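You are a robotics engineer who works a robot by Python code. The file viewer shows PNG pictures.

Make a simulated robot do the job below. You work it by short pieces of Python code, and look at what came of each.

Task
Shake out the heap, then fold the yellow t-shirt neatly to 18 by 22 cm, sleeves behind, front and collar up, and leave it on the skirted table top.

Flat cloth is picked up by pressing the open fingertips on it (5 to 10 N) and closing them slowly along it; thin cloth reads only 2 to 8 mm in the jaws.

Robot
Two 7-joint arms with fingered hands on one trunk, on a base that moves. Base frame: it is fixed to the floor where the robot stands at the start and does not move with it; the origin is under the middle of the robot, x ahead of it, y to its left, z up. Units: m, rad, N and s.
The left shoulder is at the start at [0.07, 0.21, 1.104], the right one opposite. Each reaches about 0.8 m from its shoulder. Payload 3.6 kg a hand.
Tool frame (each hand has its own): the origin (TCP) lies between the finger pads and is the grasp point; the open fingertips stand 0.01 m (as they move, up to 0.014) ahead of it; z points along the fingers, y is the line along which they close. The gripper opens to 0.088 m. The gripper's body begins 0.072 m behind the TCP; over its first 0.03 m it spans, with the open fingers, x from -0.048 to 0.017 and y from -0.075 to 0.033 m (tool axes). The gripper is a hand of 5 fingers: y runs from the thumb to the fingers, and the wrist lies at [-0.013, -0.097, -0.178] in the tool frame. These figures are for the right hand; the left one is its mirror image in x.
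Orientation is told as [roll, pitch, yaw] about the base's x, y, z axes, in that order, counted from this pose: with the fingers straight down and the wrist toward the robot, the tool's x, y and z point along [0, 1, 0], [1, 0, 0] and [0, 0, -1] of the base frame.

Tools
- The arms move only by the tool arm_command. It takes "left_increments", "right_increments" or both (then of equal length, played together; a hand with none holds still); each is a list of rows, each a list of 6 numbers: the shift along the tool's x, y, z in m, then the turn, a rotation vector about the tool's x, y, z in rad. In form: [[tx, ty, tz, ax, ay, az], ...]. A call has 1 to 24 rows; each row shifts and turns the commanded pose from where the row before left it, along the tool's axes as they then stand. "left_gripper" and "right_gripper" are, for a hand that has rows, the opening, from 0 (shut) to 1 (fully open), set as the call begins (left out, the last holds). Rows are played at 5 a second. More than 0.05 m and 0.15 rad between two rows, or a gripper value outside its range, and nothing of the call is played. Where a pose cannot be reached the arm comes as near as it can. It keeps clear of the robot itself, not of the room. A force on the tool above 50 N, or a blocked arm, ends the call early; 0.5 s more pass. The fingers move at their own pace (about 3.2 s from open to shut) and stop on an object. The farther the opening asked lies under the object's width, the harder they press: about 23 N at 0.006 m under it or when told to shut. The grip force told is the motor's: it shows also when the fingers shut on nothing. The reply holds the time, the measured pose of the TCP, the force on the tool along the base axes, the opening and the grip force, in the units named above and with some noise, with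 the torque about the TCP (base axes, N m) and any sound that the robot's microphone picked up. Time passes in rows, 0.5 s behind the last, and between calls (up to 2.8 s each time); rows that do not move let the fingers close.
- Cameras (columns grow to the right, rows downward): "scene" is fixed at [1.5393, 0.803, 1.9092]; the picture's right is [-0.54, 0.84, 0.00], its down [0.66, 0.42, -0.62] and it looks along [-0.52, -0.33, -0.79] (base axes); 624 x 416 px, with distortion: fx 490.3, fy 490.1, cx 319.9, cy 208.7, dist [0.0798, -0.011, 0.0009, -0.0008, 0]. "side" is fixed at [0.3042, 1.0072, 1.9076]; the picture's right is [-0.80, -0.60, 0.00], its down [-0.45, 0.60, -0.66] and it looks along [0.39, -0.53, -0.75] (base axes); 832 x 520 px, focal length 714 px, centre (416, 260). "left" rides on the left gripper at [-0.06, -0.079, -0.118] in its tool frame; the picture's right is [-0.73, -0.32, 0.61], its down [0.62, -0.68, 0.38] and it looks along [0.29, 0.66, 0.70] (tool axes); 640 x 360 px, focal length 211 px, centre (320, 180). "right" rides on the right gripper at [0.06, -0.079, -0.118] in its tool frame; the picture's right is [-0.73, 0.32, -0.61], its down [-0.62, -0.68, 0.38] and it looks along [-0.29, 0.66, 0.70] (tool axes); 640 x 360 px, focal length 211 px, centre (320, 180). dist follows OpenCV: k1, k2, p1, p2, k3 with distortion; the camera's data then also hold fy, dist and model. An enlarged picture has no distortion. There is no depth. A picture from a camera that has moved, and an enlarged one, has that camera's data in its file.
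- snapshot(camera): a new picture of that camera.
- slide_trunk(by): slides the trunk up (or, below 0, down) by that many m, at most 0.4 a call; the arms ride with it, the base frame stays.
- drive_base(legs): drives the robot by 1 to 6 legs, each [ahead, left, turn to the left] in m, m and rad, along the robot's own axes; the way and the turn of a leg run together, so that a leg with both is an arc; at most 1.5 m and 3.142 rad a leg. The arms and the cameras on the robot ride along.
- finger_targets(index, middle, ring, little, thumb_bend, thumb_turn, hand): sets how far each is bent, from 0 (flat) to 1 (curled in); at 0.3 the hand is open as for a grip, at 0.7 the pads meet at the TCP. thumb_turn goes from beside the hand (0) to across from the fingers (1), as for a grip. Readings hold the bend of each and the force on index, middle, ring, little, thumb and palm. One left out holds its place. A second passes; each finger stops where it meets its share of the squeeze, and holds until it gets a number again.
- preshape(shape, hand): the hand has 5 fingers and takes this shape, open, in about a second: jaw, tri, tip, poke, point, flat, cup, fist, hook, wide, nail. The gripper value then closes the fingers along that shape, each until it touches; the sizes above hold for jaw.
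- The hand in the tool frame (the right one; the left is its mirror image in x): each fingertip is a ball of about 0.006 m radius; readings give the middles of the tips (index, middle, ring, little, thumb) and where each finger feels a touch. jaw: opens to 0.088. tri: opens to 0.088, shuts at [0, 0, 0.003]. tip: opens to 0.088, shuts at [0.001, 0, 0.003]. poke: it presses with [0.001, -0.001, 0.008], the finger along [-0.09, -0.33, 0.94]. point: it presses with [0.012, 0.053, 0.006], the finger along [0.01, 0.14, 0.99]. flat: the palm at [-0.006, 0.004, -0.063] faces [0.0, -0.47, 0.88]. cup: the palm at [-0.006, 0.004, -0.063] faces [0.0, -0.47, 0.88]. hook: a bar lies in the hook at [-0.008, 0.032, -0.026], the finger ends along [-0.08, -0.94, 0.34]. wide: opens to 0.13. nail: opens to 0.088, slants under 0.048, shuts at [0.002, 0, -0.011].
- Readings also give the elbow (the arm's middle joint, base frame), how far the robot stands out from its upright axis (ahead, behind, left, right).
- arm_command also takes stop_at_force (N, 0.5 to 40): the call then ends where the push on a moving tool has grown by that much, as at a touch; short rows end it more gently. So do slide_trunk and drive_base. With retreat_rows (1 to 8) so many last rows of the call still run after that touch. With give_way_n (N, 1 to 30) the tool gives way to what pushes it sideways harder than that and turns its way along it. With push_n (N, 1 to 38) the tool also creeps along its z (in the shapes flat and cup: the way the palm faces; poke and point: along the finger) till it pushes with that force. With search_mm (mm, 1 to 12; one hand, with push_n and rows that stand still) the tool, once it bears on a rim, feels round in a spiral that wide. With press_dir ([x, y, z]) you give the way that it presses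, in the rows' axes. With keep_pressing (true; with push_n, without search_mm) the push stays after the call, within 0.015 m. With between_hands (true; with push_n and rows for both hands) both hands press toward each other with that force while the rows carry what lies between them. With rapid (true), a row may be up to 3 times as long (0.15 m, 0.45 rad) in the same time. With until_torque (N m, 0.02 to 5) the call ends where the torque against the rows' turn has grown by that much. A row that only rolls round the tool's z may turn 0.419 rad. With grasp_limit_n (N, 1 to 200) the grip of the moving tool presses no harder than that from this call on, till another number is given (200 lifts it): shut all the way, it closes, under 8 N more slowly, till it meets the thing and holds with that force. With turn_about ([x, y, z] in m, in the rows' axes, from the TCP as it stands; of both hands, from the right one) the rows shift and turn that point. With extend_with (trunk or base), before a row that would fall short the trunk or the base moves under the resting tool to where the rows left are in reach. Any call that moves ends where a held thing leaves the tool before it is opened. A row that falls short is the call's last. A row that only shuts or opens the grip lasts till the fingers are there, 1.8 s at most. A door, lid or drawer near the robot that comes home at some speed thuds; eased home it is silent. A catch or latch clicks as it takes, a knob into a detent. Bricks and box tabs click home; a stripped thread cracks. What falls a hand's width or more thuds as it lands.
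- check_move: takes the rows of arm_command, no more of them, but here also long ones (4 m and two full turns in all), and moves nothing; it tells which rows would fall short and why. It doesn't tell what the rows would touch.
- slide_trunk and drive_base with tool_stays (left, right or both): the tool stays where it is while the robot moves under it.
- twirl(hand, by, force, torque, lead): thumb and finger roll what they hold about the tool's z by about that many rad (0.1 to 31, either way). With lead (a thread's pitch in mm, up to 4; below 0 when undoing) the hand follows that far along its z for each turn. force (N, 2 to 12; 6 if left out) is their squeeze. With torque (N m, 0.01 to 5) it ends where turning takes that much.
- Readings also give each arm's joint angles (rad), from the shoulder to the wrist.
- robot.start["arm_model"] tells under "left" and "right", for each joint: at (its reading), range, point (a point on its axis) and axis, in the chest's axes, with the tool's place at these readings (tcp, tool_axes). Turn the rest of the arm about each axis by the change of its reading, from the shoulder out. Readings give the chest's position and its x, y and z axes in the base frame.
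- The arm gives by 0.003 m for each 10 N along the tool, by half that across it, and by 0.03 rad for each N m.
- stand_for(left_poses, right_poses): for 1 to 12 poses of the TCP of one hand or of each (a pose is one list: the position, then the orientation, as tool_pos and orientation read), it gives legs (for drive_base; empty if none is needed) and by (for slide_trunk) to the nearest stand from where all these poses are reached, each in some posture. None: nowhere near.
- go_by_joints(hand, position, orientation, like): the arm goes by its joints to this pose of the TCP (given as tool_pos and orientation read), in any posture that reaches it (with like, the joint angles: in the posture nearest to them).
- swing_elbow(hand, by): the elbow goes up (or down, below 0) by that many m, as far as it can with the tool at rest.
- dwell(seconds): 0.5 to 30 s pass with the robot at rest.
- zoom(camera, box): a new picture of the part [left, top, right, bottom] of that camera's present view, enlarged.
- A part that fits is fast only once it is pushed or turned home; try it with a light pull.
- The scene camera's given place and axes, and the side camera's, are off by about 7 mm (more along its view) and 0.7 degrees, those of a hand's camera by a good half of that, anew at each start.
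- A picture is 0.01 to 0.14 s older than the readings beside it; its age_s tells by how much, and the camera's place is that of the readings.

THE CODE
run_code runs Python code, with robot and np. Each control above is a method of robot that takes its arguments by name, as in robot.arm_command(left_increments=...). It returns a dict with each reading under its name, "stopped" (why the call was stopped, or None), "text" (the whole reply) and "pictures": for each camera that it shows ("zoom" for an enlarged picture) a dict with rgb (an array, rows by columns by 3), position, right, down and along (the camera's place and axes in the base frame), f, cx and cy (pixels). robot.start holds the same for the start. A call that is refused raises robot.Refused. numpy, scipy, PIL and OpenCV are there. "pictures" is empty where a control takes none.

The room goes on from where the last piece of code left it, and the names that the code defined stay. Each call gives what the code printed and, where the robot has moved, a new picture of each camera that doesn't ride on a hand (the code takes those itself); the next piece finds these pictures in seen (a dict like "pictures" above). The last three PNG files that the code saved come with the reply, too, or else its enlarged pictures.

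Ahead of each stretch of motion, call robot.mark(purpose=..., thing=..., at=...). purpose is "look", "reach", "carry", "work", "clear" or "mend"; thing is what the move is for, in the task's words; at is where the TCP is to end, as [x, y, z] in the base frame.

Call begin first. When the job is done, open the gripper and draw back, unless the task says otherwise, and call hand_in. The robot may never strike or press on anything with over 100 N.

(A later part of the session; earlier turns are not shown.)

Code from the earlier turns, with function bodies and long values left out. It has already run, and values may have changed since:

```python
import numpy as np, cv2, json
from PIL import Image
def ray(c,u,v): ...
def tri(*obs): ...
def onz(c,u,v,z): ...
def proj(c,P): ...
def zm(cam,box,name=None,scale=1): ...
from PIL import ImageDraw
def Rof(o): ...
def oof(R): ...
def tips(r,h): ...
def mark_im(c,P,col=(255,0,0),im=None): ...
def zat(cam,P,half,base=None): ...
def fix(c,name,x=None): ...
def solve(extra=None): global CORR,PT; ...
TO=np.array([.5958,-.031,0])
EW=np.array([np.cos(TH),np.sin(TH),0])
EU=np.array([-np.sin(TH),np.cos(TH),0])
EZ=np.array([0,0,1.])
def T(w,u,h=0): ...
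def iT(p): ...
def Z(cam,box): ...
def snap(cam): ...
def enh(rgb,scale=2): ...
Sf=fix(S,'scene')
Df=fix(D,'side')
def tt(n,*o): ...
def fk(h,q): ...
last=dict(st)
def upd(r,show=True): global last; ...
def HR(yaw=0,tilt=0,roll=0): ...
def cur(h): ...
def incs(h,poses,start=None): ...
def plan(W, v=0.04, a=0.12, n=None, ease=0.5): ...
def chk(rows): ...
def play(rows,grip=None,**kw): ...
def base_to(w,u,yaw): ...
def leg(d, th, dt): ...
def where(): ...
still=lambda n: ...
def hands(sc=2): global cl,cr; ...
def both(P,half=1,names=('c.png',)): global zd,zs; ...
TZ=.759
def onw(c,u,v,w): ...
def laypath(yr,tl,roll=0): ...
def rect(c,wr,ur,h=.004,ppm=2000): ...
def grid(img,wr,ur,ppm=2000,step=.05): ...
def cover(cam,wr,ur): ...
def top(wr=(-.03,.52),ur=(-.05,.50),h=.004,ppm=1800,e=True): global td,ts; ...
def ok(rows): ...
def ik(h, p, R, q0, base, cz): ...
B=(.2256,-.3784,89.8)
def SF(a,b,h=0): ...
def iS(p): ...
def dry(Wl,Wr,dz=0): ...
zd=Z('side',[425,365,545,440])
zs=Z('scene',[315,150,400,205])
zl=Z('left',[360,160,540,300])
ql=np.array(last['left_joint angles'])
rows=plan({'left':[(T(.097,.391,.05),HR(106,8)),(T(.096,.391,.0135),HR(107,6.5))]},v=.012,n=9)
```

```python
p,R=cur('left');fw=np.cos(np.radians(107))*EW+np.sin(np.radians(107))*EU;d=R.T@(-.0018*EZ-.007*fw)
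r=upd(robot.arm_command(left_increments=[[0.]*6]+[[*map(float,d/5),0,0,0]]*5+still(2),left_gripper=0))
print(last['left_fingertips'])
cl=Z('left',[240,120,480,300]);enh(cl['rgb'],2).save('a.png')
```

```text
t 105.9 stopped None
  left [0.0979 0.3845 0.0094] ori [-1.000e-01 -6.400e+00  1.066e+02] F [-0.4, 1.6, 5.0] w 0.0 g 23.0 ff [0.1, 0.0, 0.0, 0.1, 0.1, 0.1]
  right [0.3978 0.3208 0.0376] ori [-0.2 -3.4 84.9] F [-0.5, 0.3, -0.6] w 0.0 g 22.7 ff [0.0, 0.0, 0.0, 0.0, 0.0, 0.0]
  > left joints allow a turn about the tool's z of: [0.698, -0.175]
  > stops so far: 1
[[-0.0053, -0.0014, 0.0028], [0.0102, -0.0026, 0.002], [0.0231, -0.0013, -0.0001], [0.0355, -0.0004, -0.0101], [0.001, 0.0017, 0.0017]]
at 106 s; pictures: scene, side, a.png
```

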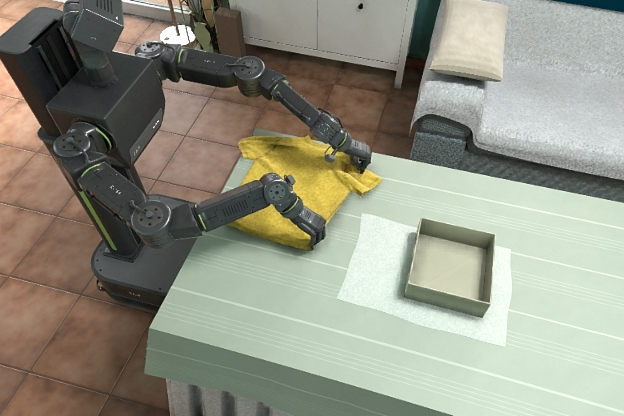

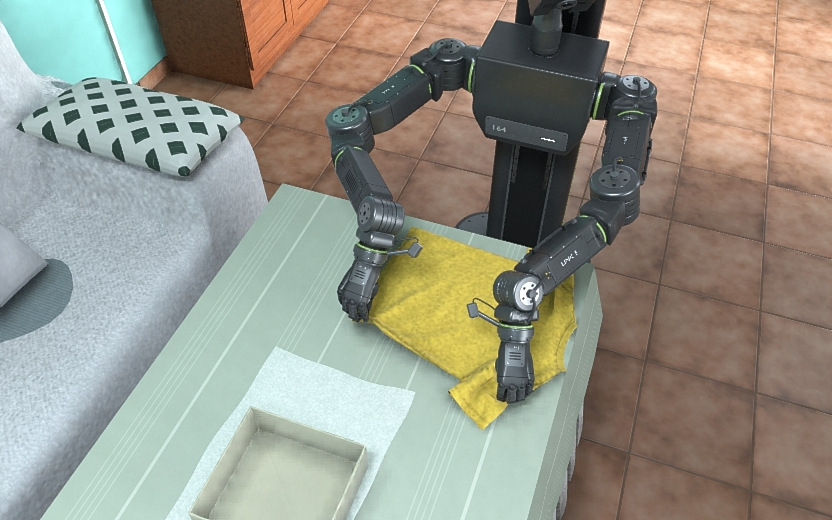

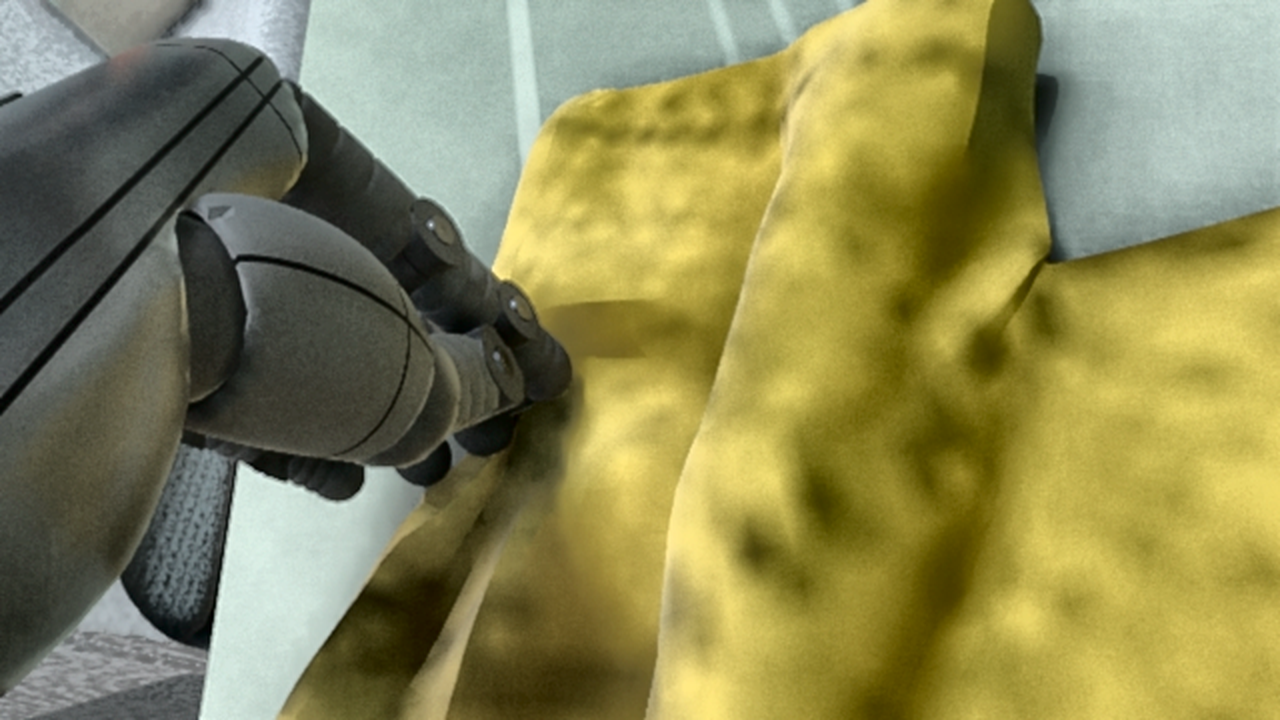

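```python
rows=plan({'left':[(T(.096,.383,.04),HR(105,7))]},v=.012)
play(rows)
print(last['left_fingertips'])
cl=Z('left',[240,100,520,320]);enh(cl['rgb'],2).save('a.png')
zd=Z('side',[425,345,575,440]);enh(zd['rgb'],1.4).save('b.png')
zs=Z('scene',[305,140,400,205]);enh(zs['rgb'],2).save('c.png')
```

```text
t 107.1 stopped None
  left [0.0956 0.3826 0.0379] ori [  0.   -7.3 105.3] F [0.1, 0.2, -0.2] w 0.0 g 17.3 ff [0.0, 0.1, 0.1, 0.0, 0.0, 0.1]
  right [0.3977 0.321  0.0376] ori [-0.2 -3.4 84.9] F [-0.5, 0.7, -0.3] w 0.0 g 23.3 ff [0.0, 0.1, 0.0, 0.0, 0.1, 0.0]
  > left joints allow a turn about the tool's z of: [0.873, -0.349]
  > stops so far: 1
[[-0.0059, 0.0046, 0.0037], [0.0084, -0.001, 0.0025], [0.0235, 0.0012, 0.0002], [0.0368, 0.0022, -0.0092], [0.0016, -0.0002, 0.0015]]
at 108 s; pictures: scene, side, a.png, b.png, c.png
```

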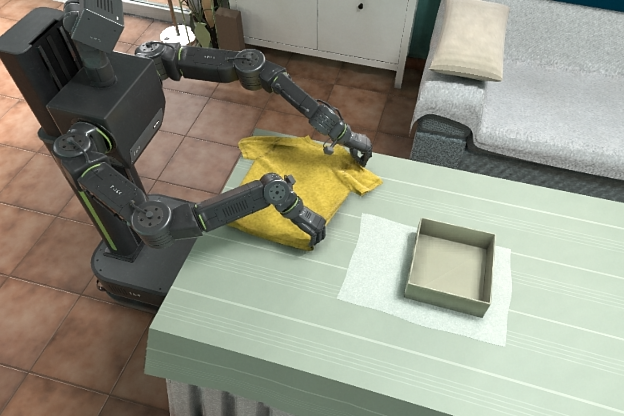

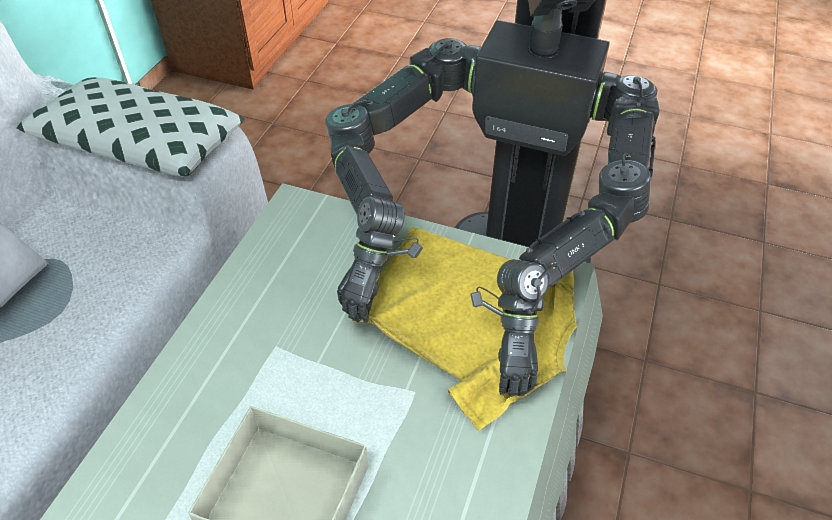

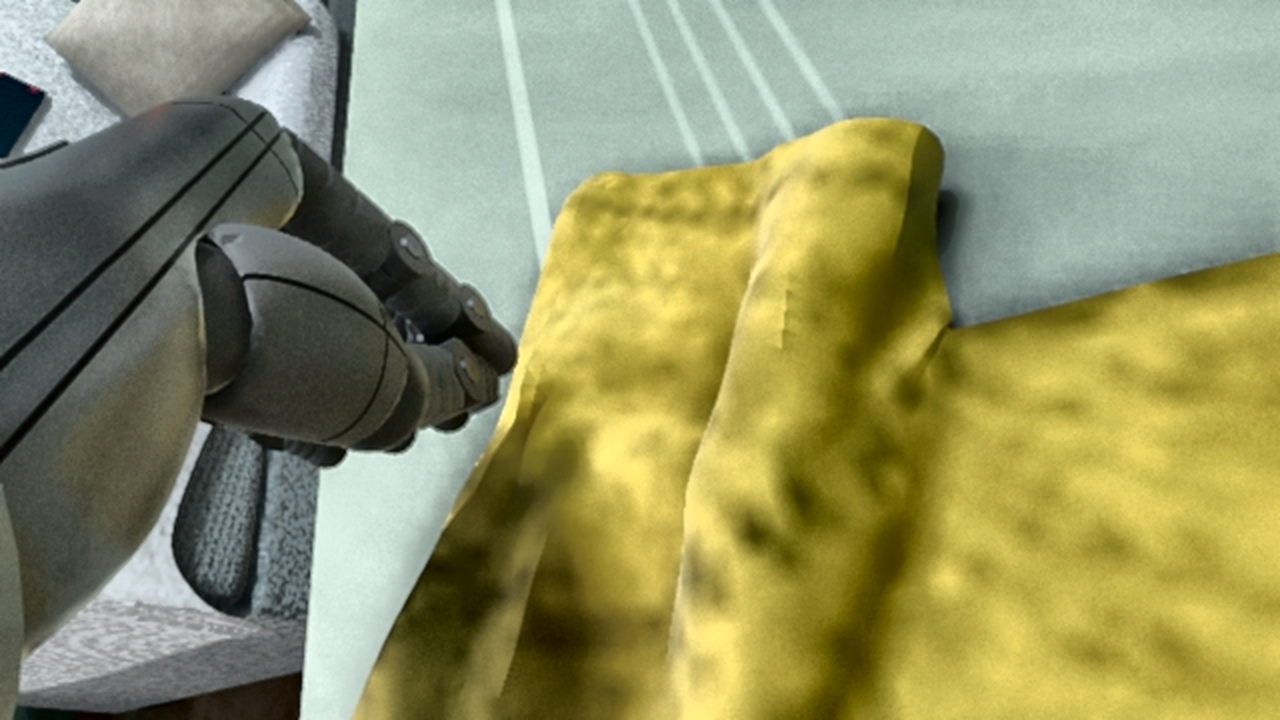

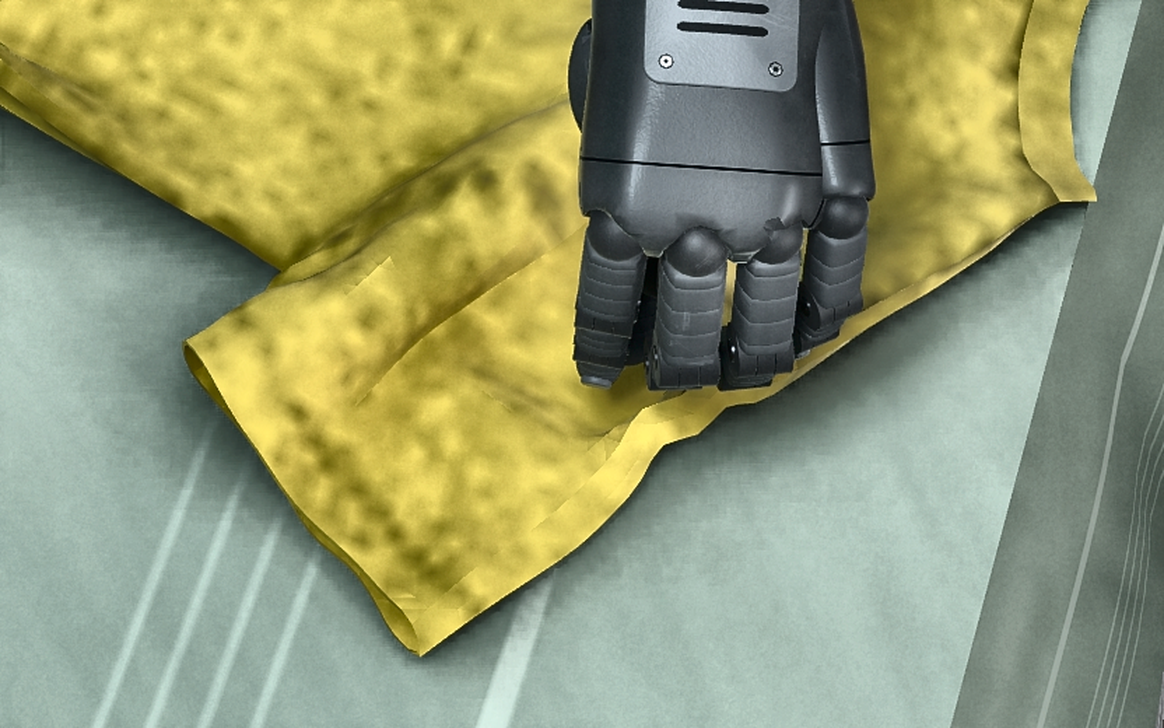

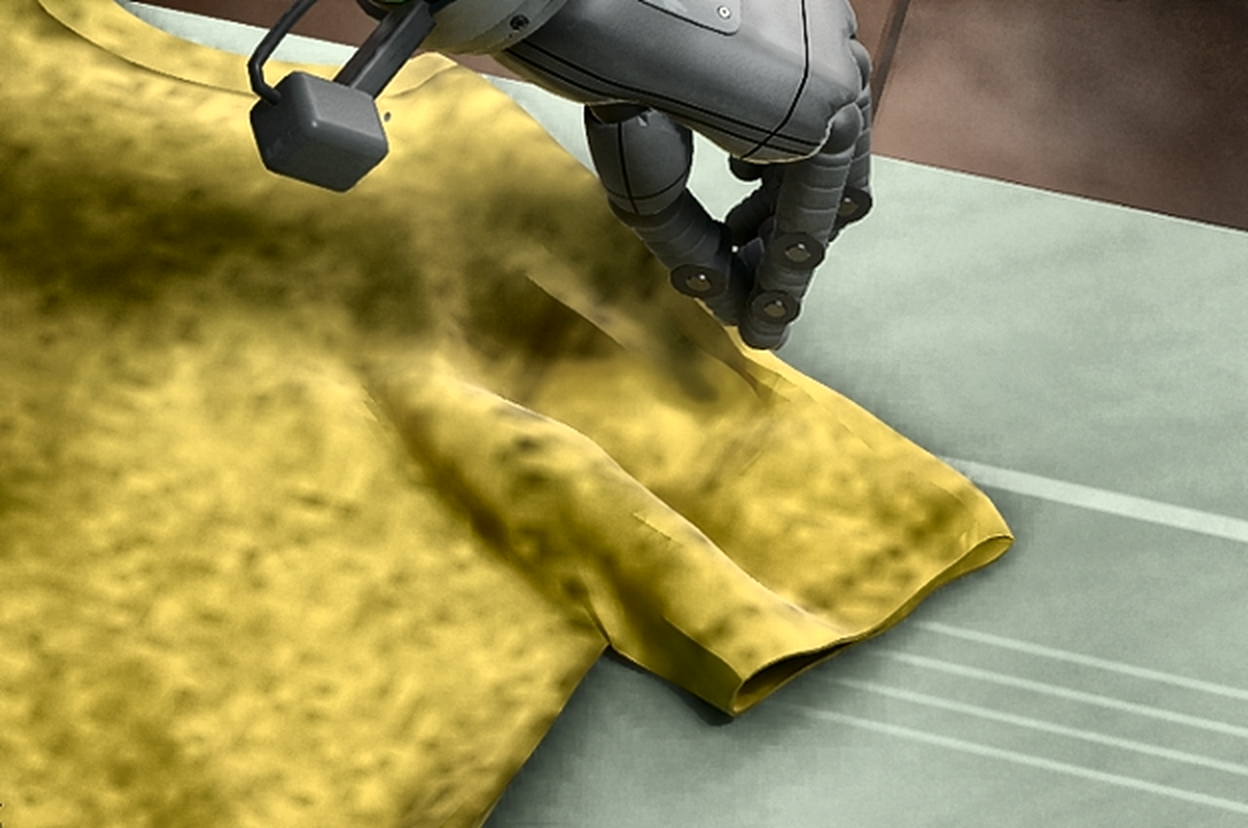

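```python
print([iT(onz(zd,u/1.4,v/1.4,TZ+.007)) for u,v in [(420,655),(500,598),(600,525),(665,445),(700,433),(770,398),(850,340),(960,270),(1060,203)]])
print([iT(onz(cl,u/2,v/2,TZ+.012)) for u,v in [(590,178),(545,260),(510,400),(448,520),(400,610),(355,715)]])
tt('cuff top',(zd,420/1.4,655/1.4),(zs,1012/2,540/2))
tt('cuff low',(zd,184/1.4,345/1.4),(zs,740/2,682/2))
tt('armpit',(zd,280/1.4,270/1.4),(zs,607/2,647/2),(cl,950/2,327/2))
ql=np.array(last['left_joint angles'])
for w,u in [(.08,.38),(.083,.385),(.086,.39)]:
    for yw,tl in [(90,-1),(90,1),(100,-1),(100,1),(110,0),(120,0)]:
        q,e,ea=ik('left',T(w,u,.01),HR(yw,tl),ql,B,.9675);print(w,u,yw,tl,q[3],e,ea,ok(plan({'left':[(T(w,u,.01),HR(yw,tl))]},v=.02)))
```

```text
[array([0.1194, 0.4616, 0.007 ]), array([0.1061, 0.4413, 0.007 ]), array([0.0893, 0.415 , 0.007 ]), array([0.0805, 0.3891, 0.007 ]), array([0.0735, 0.3831, 0.007 ]), array([0.0602, 0.3681, 0.007 ]), array([0.0461, 0.3461, 0.007 ]), array([0.0256, 0.3177, 0.007 ]), array([0.0069, 0.2905, 0.007 ])]
[array([0.1252, 0.449 , 0.012 ]), array([0.1065, 0.4289, 0.012 ]), array([0.0896, 0.3911, 0.012 ]), array([0.0672, 0.3658, 0.012 ]), array([0.0507, 0.348 , 0.012 ]), array([0.0362, 0.3276, 0.012 ])]
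cuff top [0.1196 0.4602 0.0045] [0.0001, 0.0001]
cuff low [0.1942 0.4088 0.0191] [0.0006, 0.0006]
armpit [0.1818 0.3737 0.0062] [0.0008, 0.0005, 0.0012]
0.08 0.38 90 -1 0.42 0.0 0.0 True
0.08 0.38 90 1 0.56 0.0 0.0 True
0.08 0.38 100 -1 0.39 0.0 0.0 True
0.08 0.38 100 1 0.54 0.0 0.0 True
0.08 0.38 110 0 0.34 0.0 0.0 True
0.08 0.38 120 0 0.19 0.0014 0.026 False
0.083 0.385 90 -1 0.2 0.0004 0.006 True
0.083 0.385 90 1 0.44 0.0 0.0 True
0.083 0.385 100 -1 0.19 0.0006 0.01 True
0.083 0.385 100 1 0.41 0.0 0.0 True
0.083 0.385 110 0 0.19 0.0009 0.017 True
0.083 0.385 120 0 0.19 0.0027 0.049 False
0.086 0.39 90 -1 0.19 0.0017 0.029 False
0.086 0.39 90 1 0.2 0.0002 0.003 True
0.086 0.39 100 -1 0.19 0.0019 0.033 False
0.086 0.39 100 1 0.19 0.0005 0.008 True
0.086 0.39 110 0 0.19 0.0023 0.04 False
0.086 0.39 120 0 0.19 0.0041 0.072 False
at 108 s; pictures: scene, side
```

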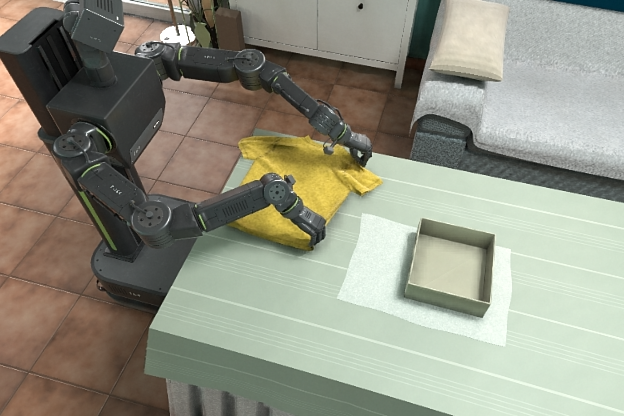

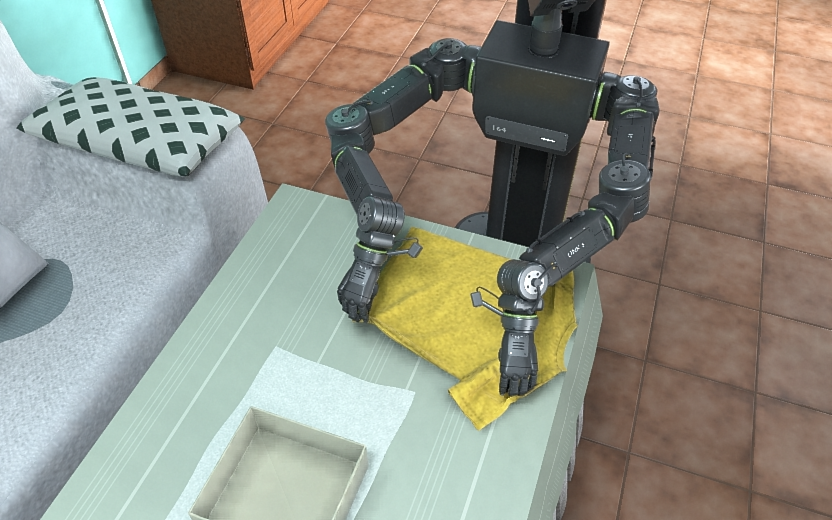

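```python
robot.mark(purpose='mend',thing='yellow t-shirt sleeve (grip anew)',at=list(map(float,T(.079,.378,.010))))
rows=plan({'left':[(T(.081,.379,.037),HR(108,0)),(T(.080,.378,.030),HR(109,-.5)),(T(.079,.378,.0115),HR(109,-1))]},v=.012,n=12,ease=.1)
if ok(rows):
    r=upd(robot.arm_command(left_increments=[[0.]*6]*3+rows['left'],left_gripper=.48))
    r=upd(robot.arm_command(left_increments=still(5),push_n=7))
    print(iT(tips(last,'left')))
    cl=Z('left',[240,120,480,300]);enh(cl['rgb'],2).save('a.png')
else: chk(rows)
```

```text
t 112.4 stopped None
  left [0.0794 0.3789 0.0111] ori [1.000e-01 1.300e+00 1.091e+02] F [0.3, 0.0, 0.2] w 0.0421 g 0.1 ff [0.1, 0.0, 0.1, 0.0, 0.1, 0.1]
  right [0.3977 0.3211 0.0375] ori [-0.2 -3.4 84.9] F [-0.7, 0.2, -0.1] w 0.0 g 23.0 ff [0.0, 0.0, 0.1, 0.0, 0.0, 0.1]
  > left joints allow a turn about the tool's z of: [0.524, 0.0]
  > stops so far: 1
t 113.6 stopped None
  left [0.0796 0.3789 0.0088] ori [1.000e-01 1.300e+00 1.091e+02] F [-0.3, 1.0, 7.6] w 0.0424 g 0.0 ff [0.5, 3.2, 0.0, 0.1, 0.0, 0.0]
  right [0.3979 0.3205 0.0377] ori [-0.1 -3.4 84.9] F [-0.5, 0.1, 0.1] w 0.0 g 23.1 ff [0.0, 0.0, 0.0, 0.0, 0.1, 0.0]
  > left joints allow a turn about the tool's z of: [0.524, 0.0]
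  > stops so far: 1
[[0.0756 0.4055 0.0051]
 [0.0619 0.401  0.0047]
 [0.0484 0.3963 0.0086]
 [0.0368 0.394  0.0185]
 [0.0885 0.3525 0.007 ]]
at 114 s; pictures: scene, side, a.png
```

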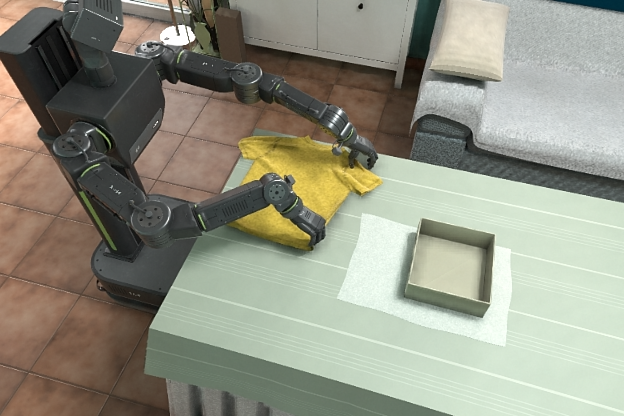

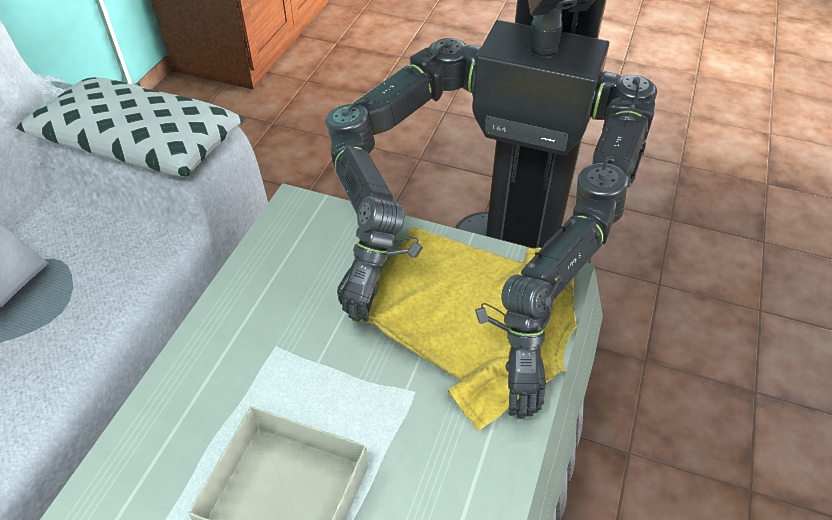

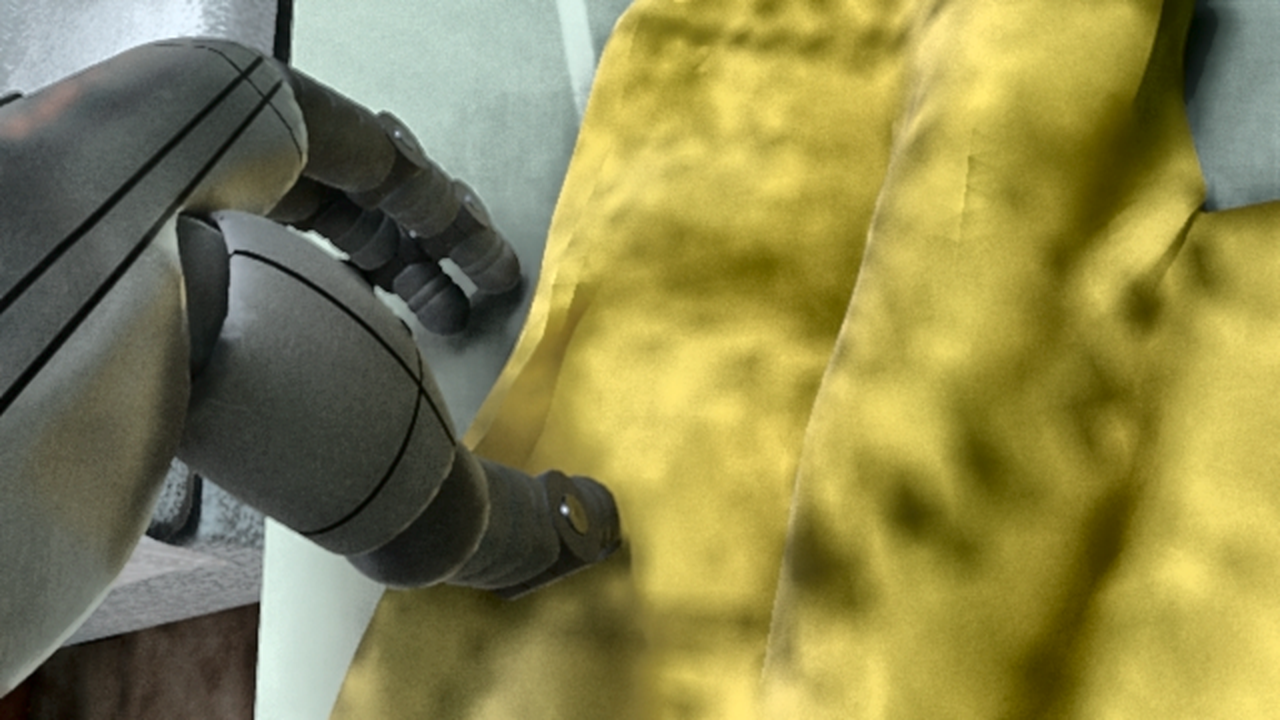

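```python
r=upd(robot.arm_command(left_increments=still(9),left_gripper=0,push_n=6))
print(last['left_fingertips'])
robot.mark(purpose='work',thing='yellow t-shirt (fold far side)',at=list(map(float,SF(.07,.015,.025))))
rows=plan({'left':[(T(.078,.372,.035),HR(106,4)),(T(.076,.358,.06),HR(100,14))]},v=.015)
play(rows)
cl=snap('left');enh(cl['rgb'],2).save('a.png')
top(wr=(-.06,.47),ur=(-.06,.49))
```

```text
t 118.0 stopped None
  left [0.0798 0.3787 0.0088] ori [1.000e-01 1.300e+00 1.091e+02] F [0.7, -0.4, 5.9] w 0.0 g 22.9 ff [0.0, 2.0, 0.1, 0.0, 0.0, 0.0]
  right [0.3979 0.3206 0.0379] ori [-0.1 -3.5 84.9] F [-0.5, 0.2, -0.1] w 0.0 g 23.3 ff [0.0, 0.1, 0.0, 0.0, 0.0, 0.0]
  > left joints allow a turn about the tool's z of: [0.524, 0.0]
  > stops so far: 1
[[-0.0049, 0.0024, 0.0027], [0.0086, -0.0004, 0.0031], [0.0233, -0.0012, 0.0001], [0.0354, -0.0002, -0.0103], [-0.0001, -0.0098, 0.0023]]
t 120.1 stopped None
  left [0.0753 0.3569 0.0565] ori [  0.1 -14.  100. ] F [0.1, 0.5, -0.1] w 0.0 g 22.4 ff [0.1, 0.0, 0.0, 0.0, 0.1, 0.0]
  right [0.3975 0.321  0.0376] ori [-0.2 -3.4 84.9] F [-0.1, 0.7, -0.3] w 0.0 g 23.1 ff [0.1, 0.0, 0.0, 0.1, 0.1, 0.0]
  > left joints allow a turn about the tool's z of: [1.396, -1.047]
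  > stops so far: 1
at 120 s; pictures: scene, side, a.png, top_scene.png, top_side.png
```

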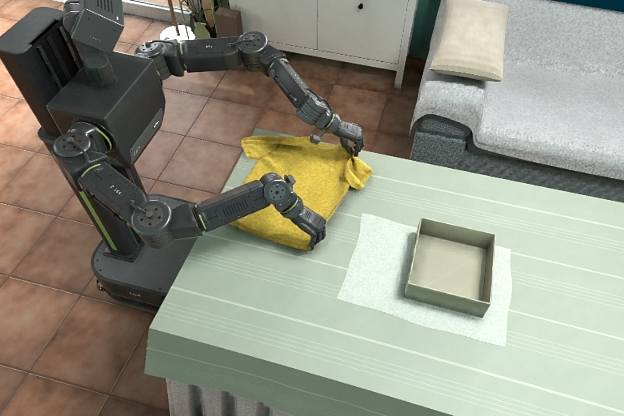

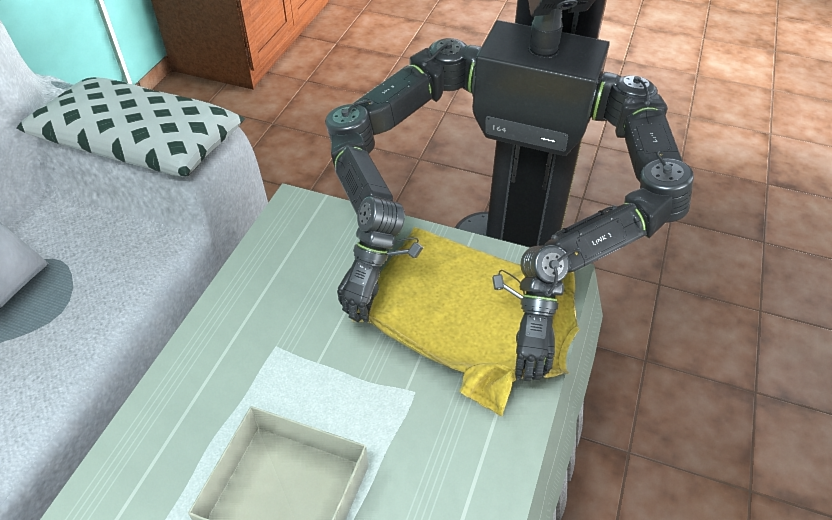

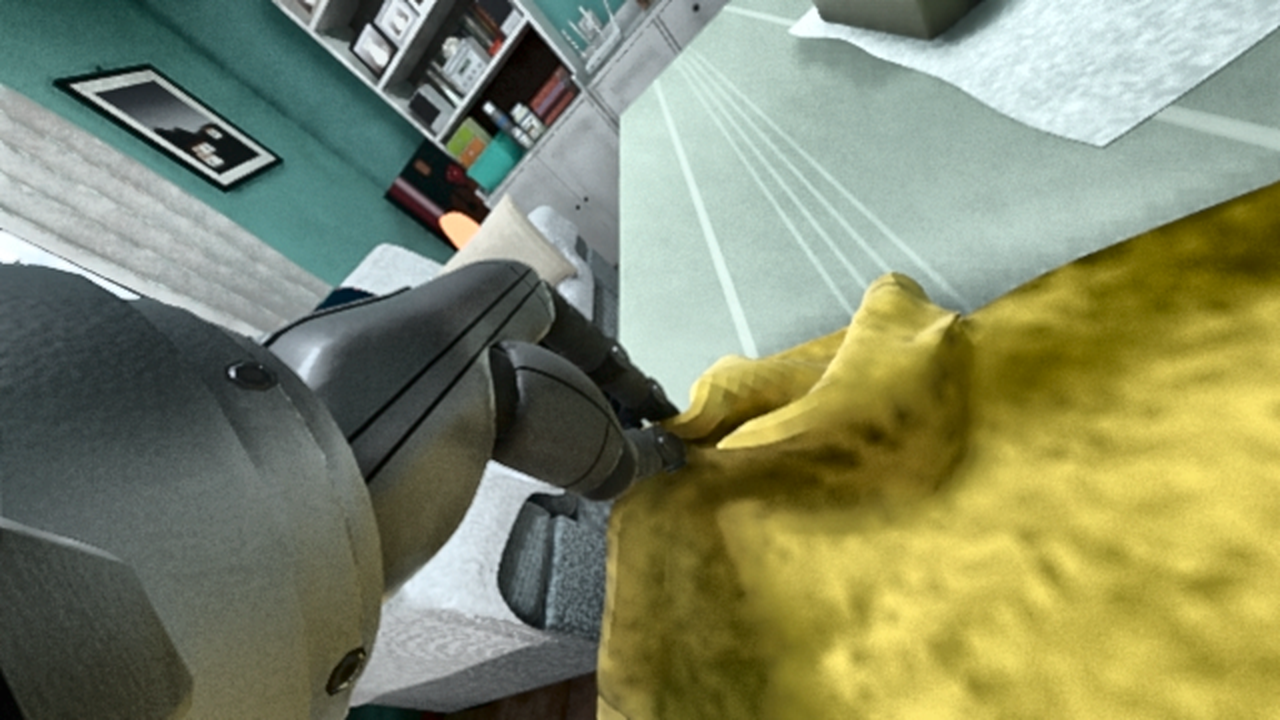

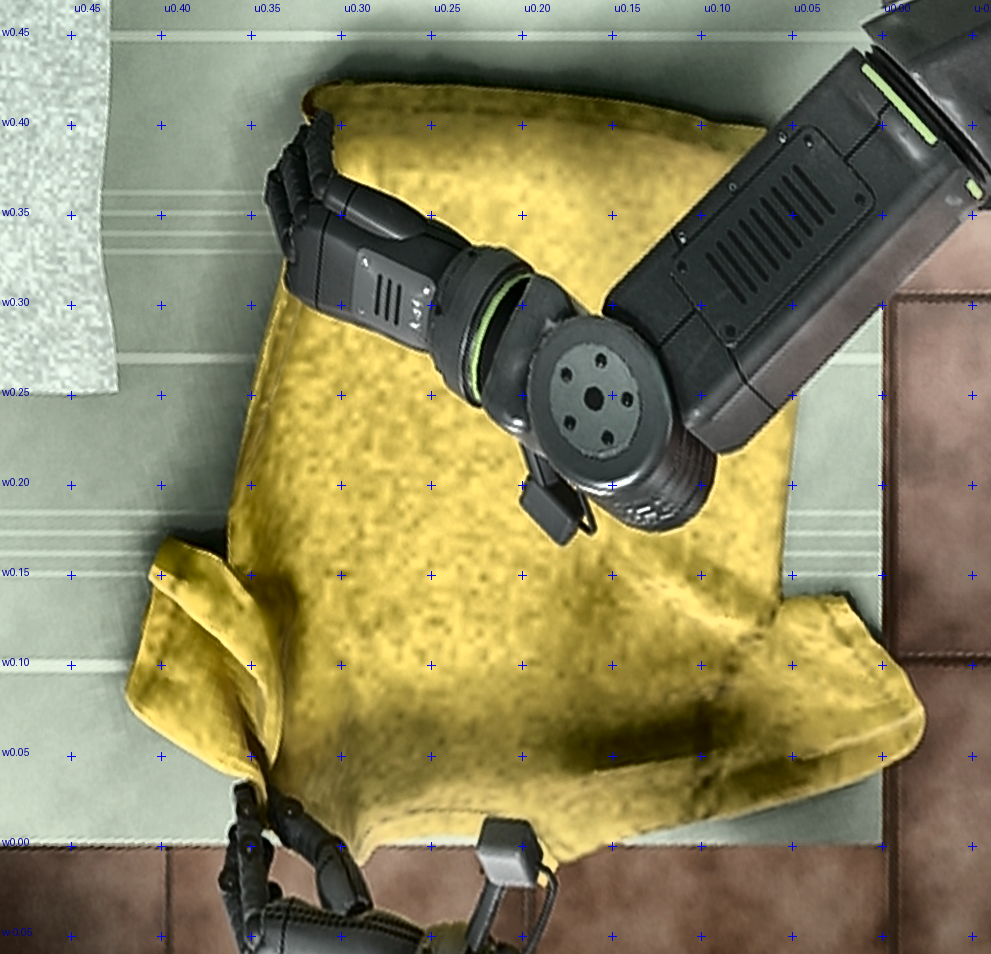

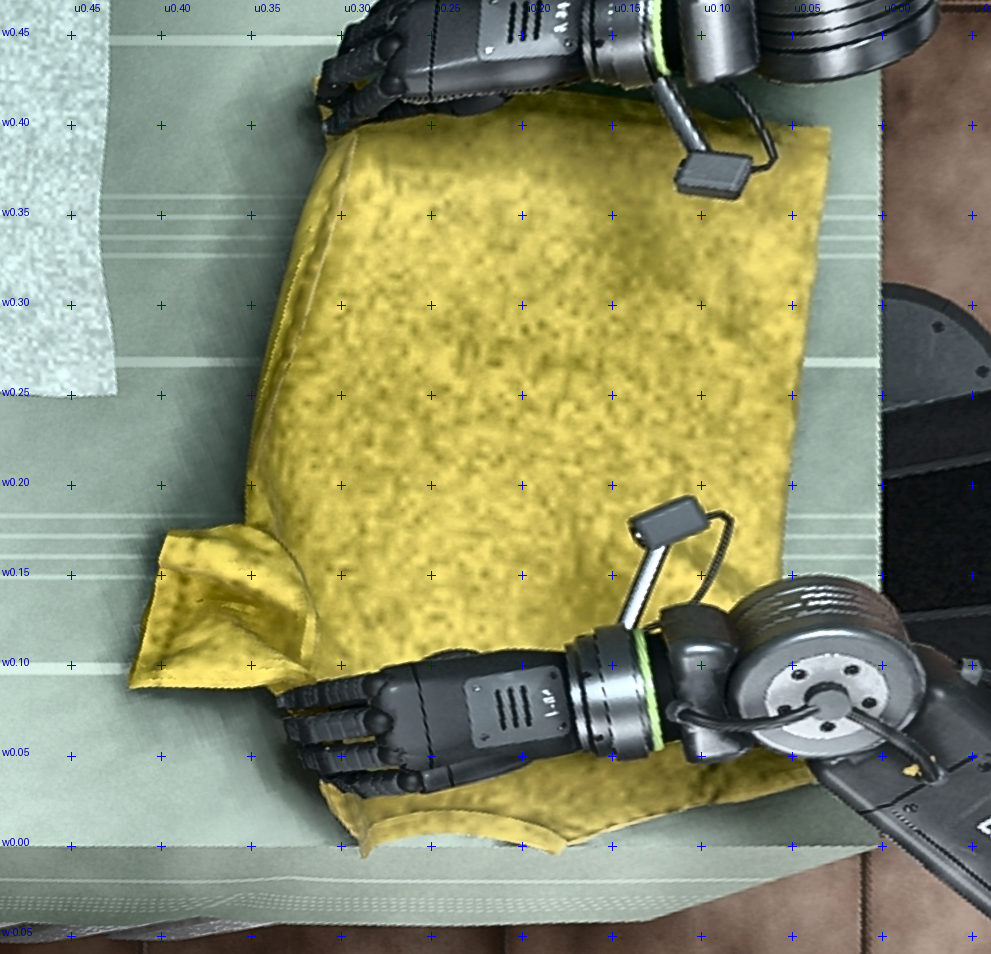

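```python
SA=np.radians(-7);SN=np.array([-.01,.235])
print(iS(cur('left')[0]),iS(cur('right')[0]))
for ye,te in [(55,36),(65,32),(75,28)]:
    rows=plan({'left':[(SF(.068,.095,.070),HR(88,te*.8)),(SF(.066,.062,.058),HR(ye+12,te)),(SF(.066,.042,.032),HR(ye,te))],
           'right':[(SF(.392,.097,.053),HR(84,12)),(SF(.392,.066,.045),HR(84,20)),(SF(.392,.048,.024),HR(84,24))]},v=.014,a=.09)
    if ok(rows):
        print(ye,te);play(rows);print(last['left_elbow'],last['right_elbow']);break
    else: chk(rows)
cl=snap('left');cr=snap('right');enh(np.vstack([cl['rgb'],cr['rgb']]),1.7).save('a.png')
both(T(.2,.27,.02),.9)
```

```text
[0.0698 0.1314 0.0565] [0.394  0.135  0.0376]
55 36
t 123.8 stopped None
  left [0.061  0.2689 0.032 ] ori [ -0.1 -36.2  55. ] F [0.4, 0.8, 1.1] w 0.0 g 23.5 ff [0.0, 0.0, 0.0, 0.0, 0.0, 0.0]
  right [0.3849 0.2358 0.0235] ori [ -0.1 -23.8  83.8] F [0.5, 0.2, 0.1] w 0.0 g 23.2 ff [0.1, 0.0, 0.0, 0.0, 0.1, 0.0]
  > left joints allow a turn about the tool's z of: [5.236, -3.316]
  > right joints allow a turn about the tool's z of: [0.175, -1.047]
  > stops so far: 1
[0.418, -0.196, 0.956] [1.224, 0.078, 0.923]
side picture starts at column 624
at 124 s; pictures: scene, side, a.png, c.png
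```

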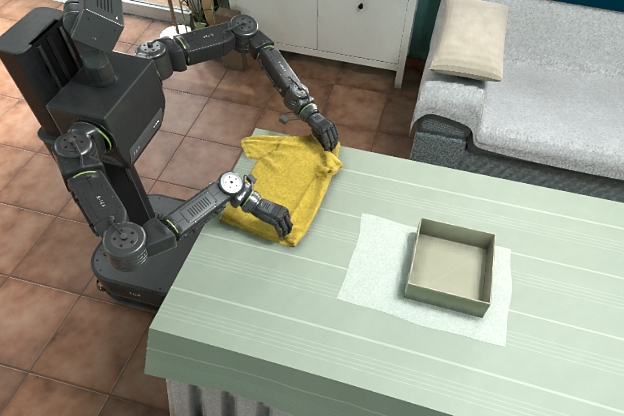

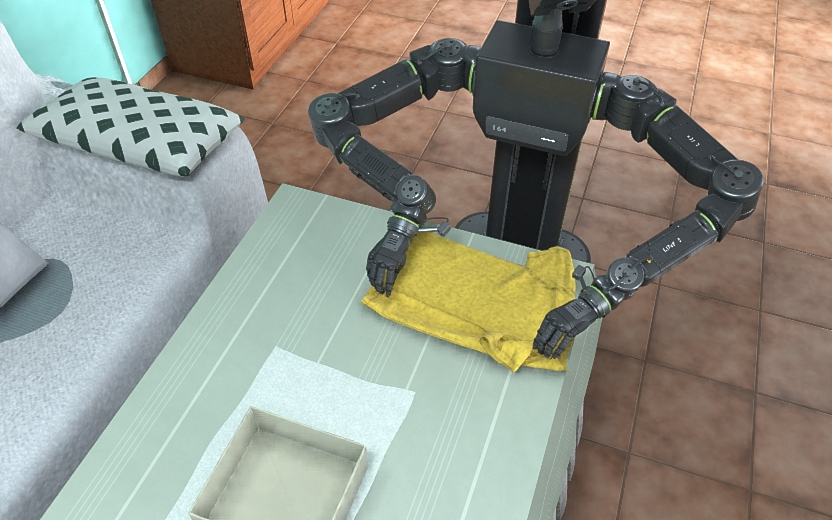

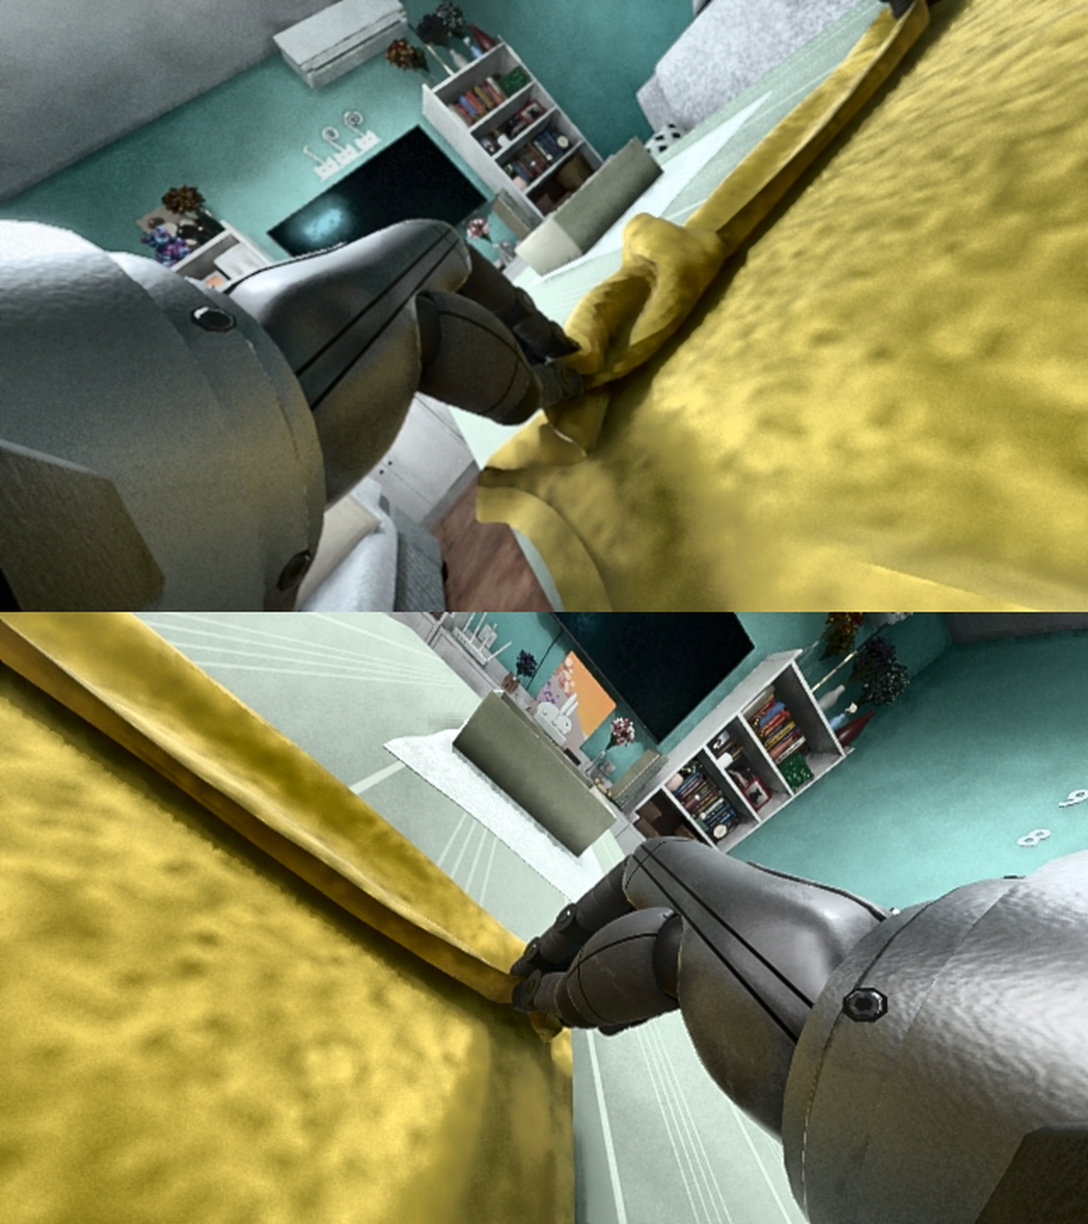

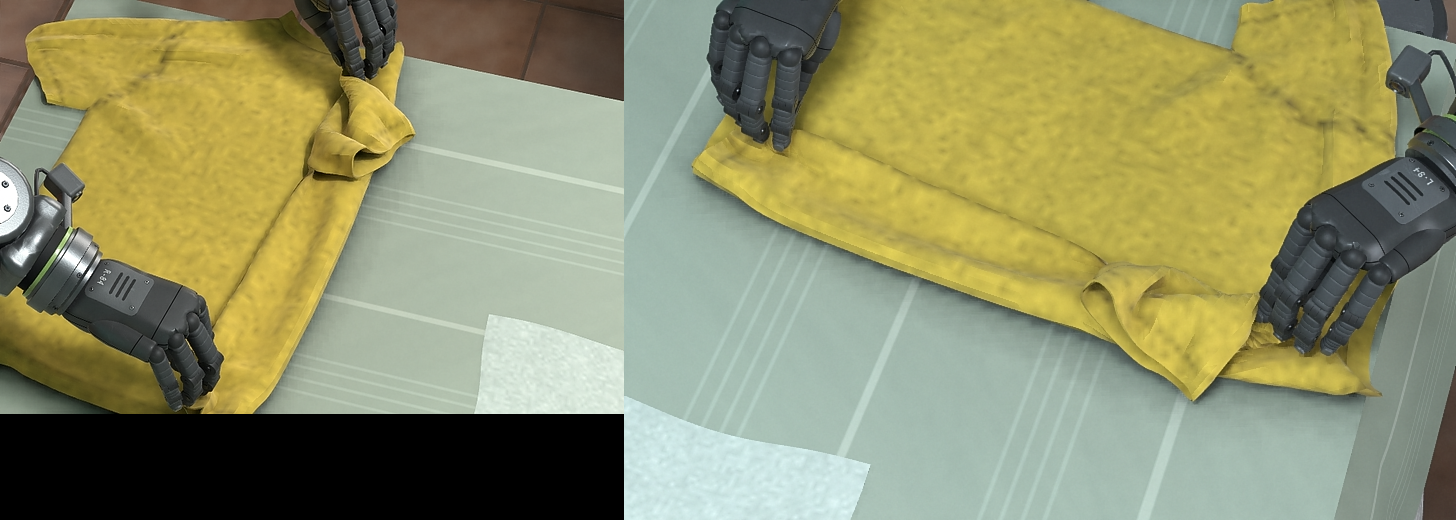

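```python
def rectS(c,ar,br,h=.008,ppm=2000):
    A=np.arange(ar[1],ar[0],-1/ppm);Bb=np.arange(br[1],br[0],-1/ppm)
    Ag,Bg=np.meshgrid(A,Bb,indexing='ij')
    W=SN[0]+Ag*np.cos(SA)-Bg*np.sin(SA);U=SN[1]+Ag*np.sin(SA)+Bg*np.cos(SA)
    P=TO+W[...,None]*EW+U[...,None]*EU+(TZ+h)*EZ
    uv=proj(c,P.reshape(-1,3)).reshape(*Ag.shape,2).astype(np.float32)
    return cv2.remap(c['rgb'],uv[...,0]-.5,uv[...,1]-.5,cv2.INTER_CUBIC)
def topS(ar=(-.04,.46),br=(-.26,.16),h=.008,ppm=1900,e=True):
    global ts,td
    ims=[]
    cs=[]
    for cam in ('scene','side'):
        base={'scene':Sf,'side':Df}[cam];H,W=base['rgb'].shape[:2]
        uv=proj(base,[SF(a,b) for a in ar for b in br]);lo=np.maximum(uv.min(0)-3,0);hi=np.minimum(uv.max(0)+3,[W,H])
        c=Z(cam,[lo[0],lo[1],hi[0],hi[1]]);cs.append(c)
        im=rectS(c,ar,br,h,ppm)
        im=enh(im,1) if e else Image.fromarray(im);d=ImageDraw.Draw(im)
        for a in np.arange(np.ceil(ar[0]/.05)*.05,ar[1],.05):
            y=(ar[1]-a)*ppm;d.text((2,y-10),'a%.2f'%a,fill=(0,0,160))
            for b in (-.2,-.15,-.09,-.05,0,.05,.09,.15):
                x=(br[1]-b)*ppm;col=(255,0,0) if abs(b)==.09 else (0,0,255);d.line([x-4,y,x+4,y],fill=col);d.line([x,y-4,x,y+4],fill=col)
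        ims.append(np.array(im))
    ts,td=cs
    Image.fromarray(np.hstack(ims)).save('top.png');print('panel',ims[0].shape)
topS()
zd=Z('side',[465,310,585,390]);enh(zd['rgb'],1.5).save('a.png')
zs=Z('scene',[290,130,360,190]);enh(zs['rgb'],2).save('b.png')
```

```text
panel (950, 799, 3)
at 124 s; pictures: top.png, a.png, b.png
```

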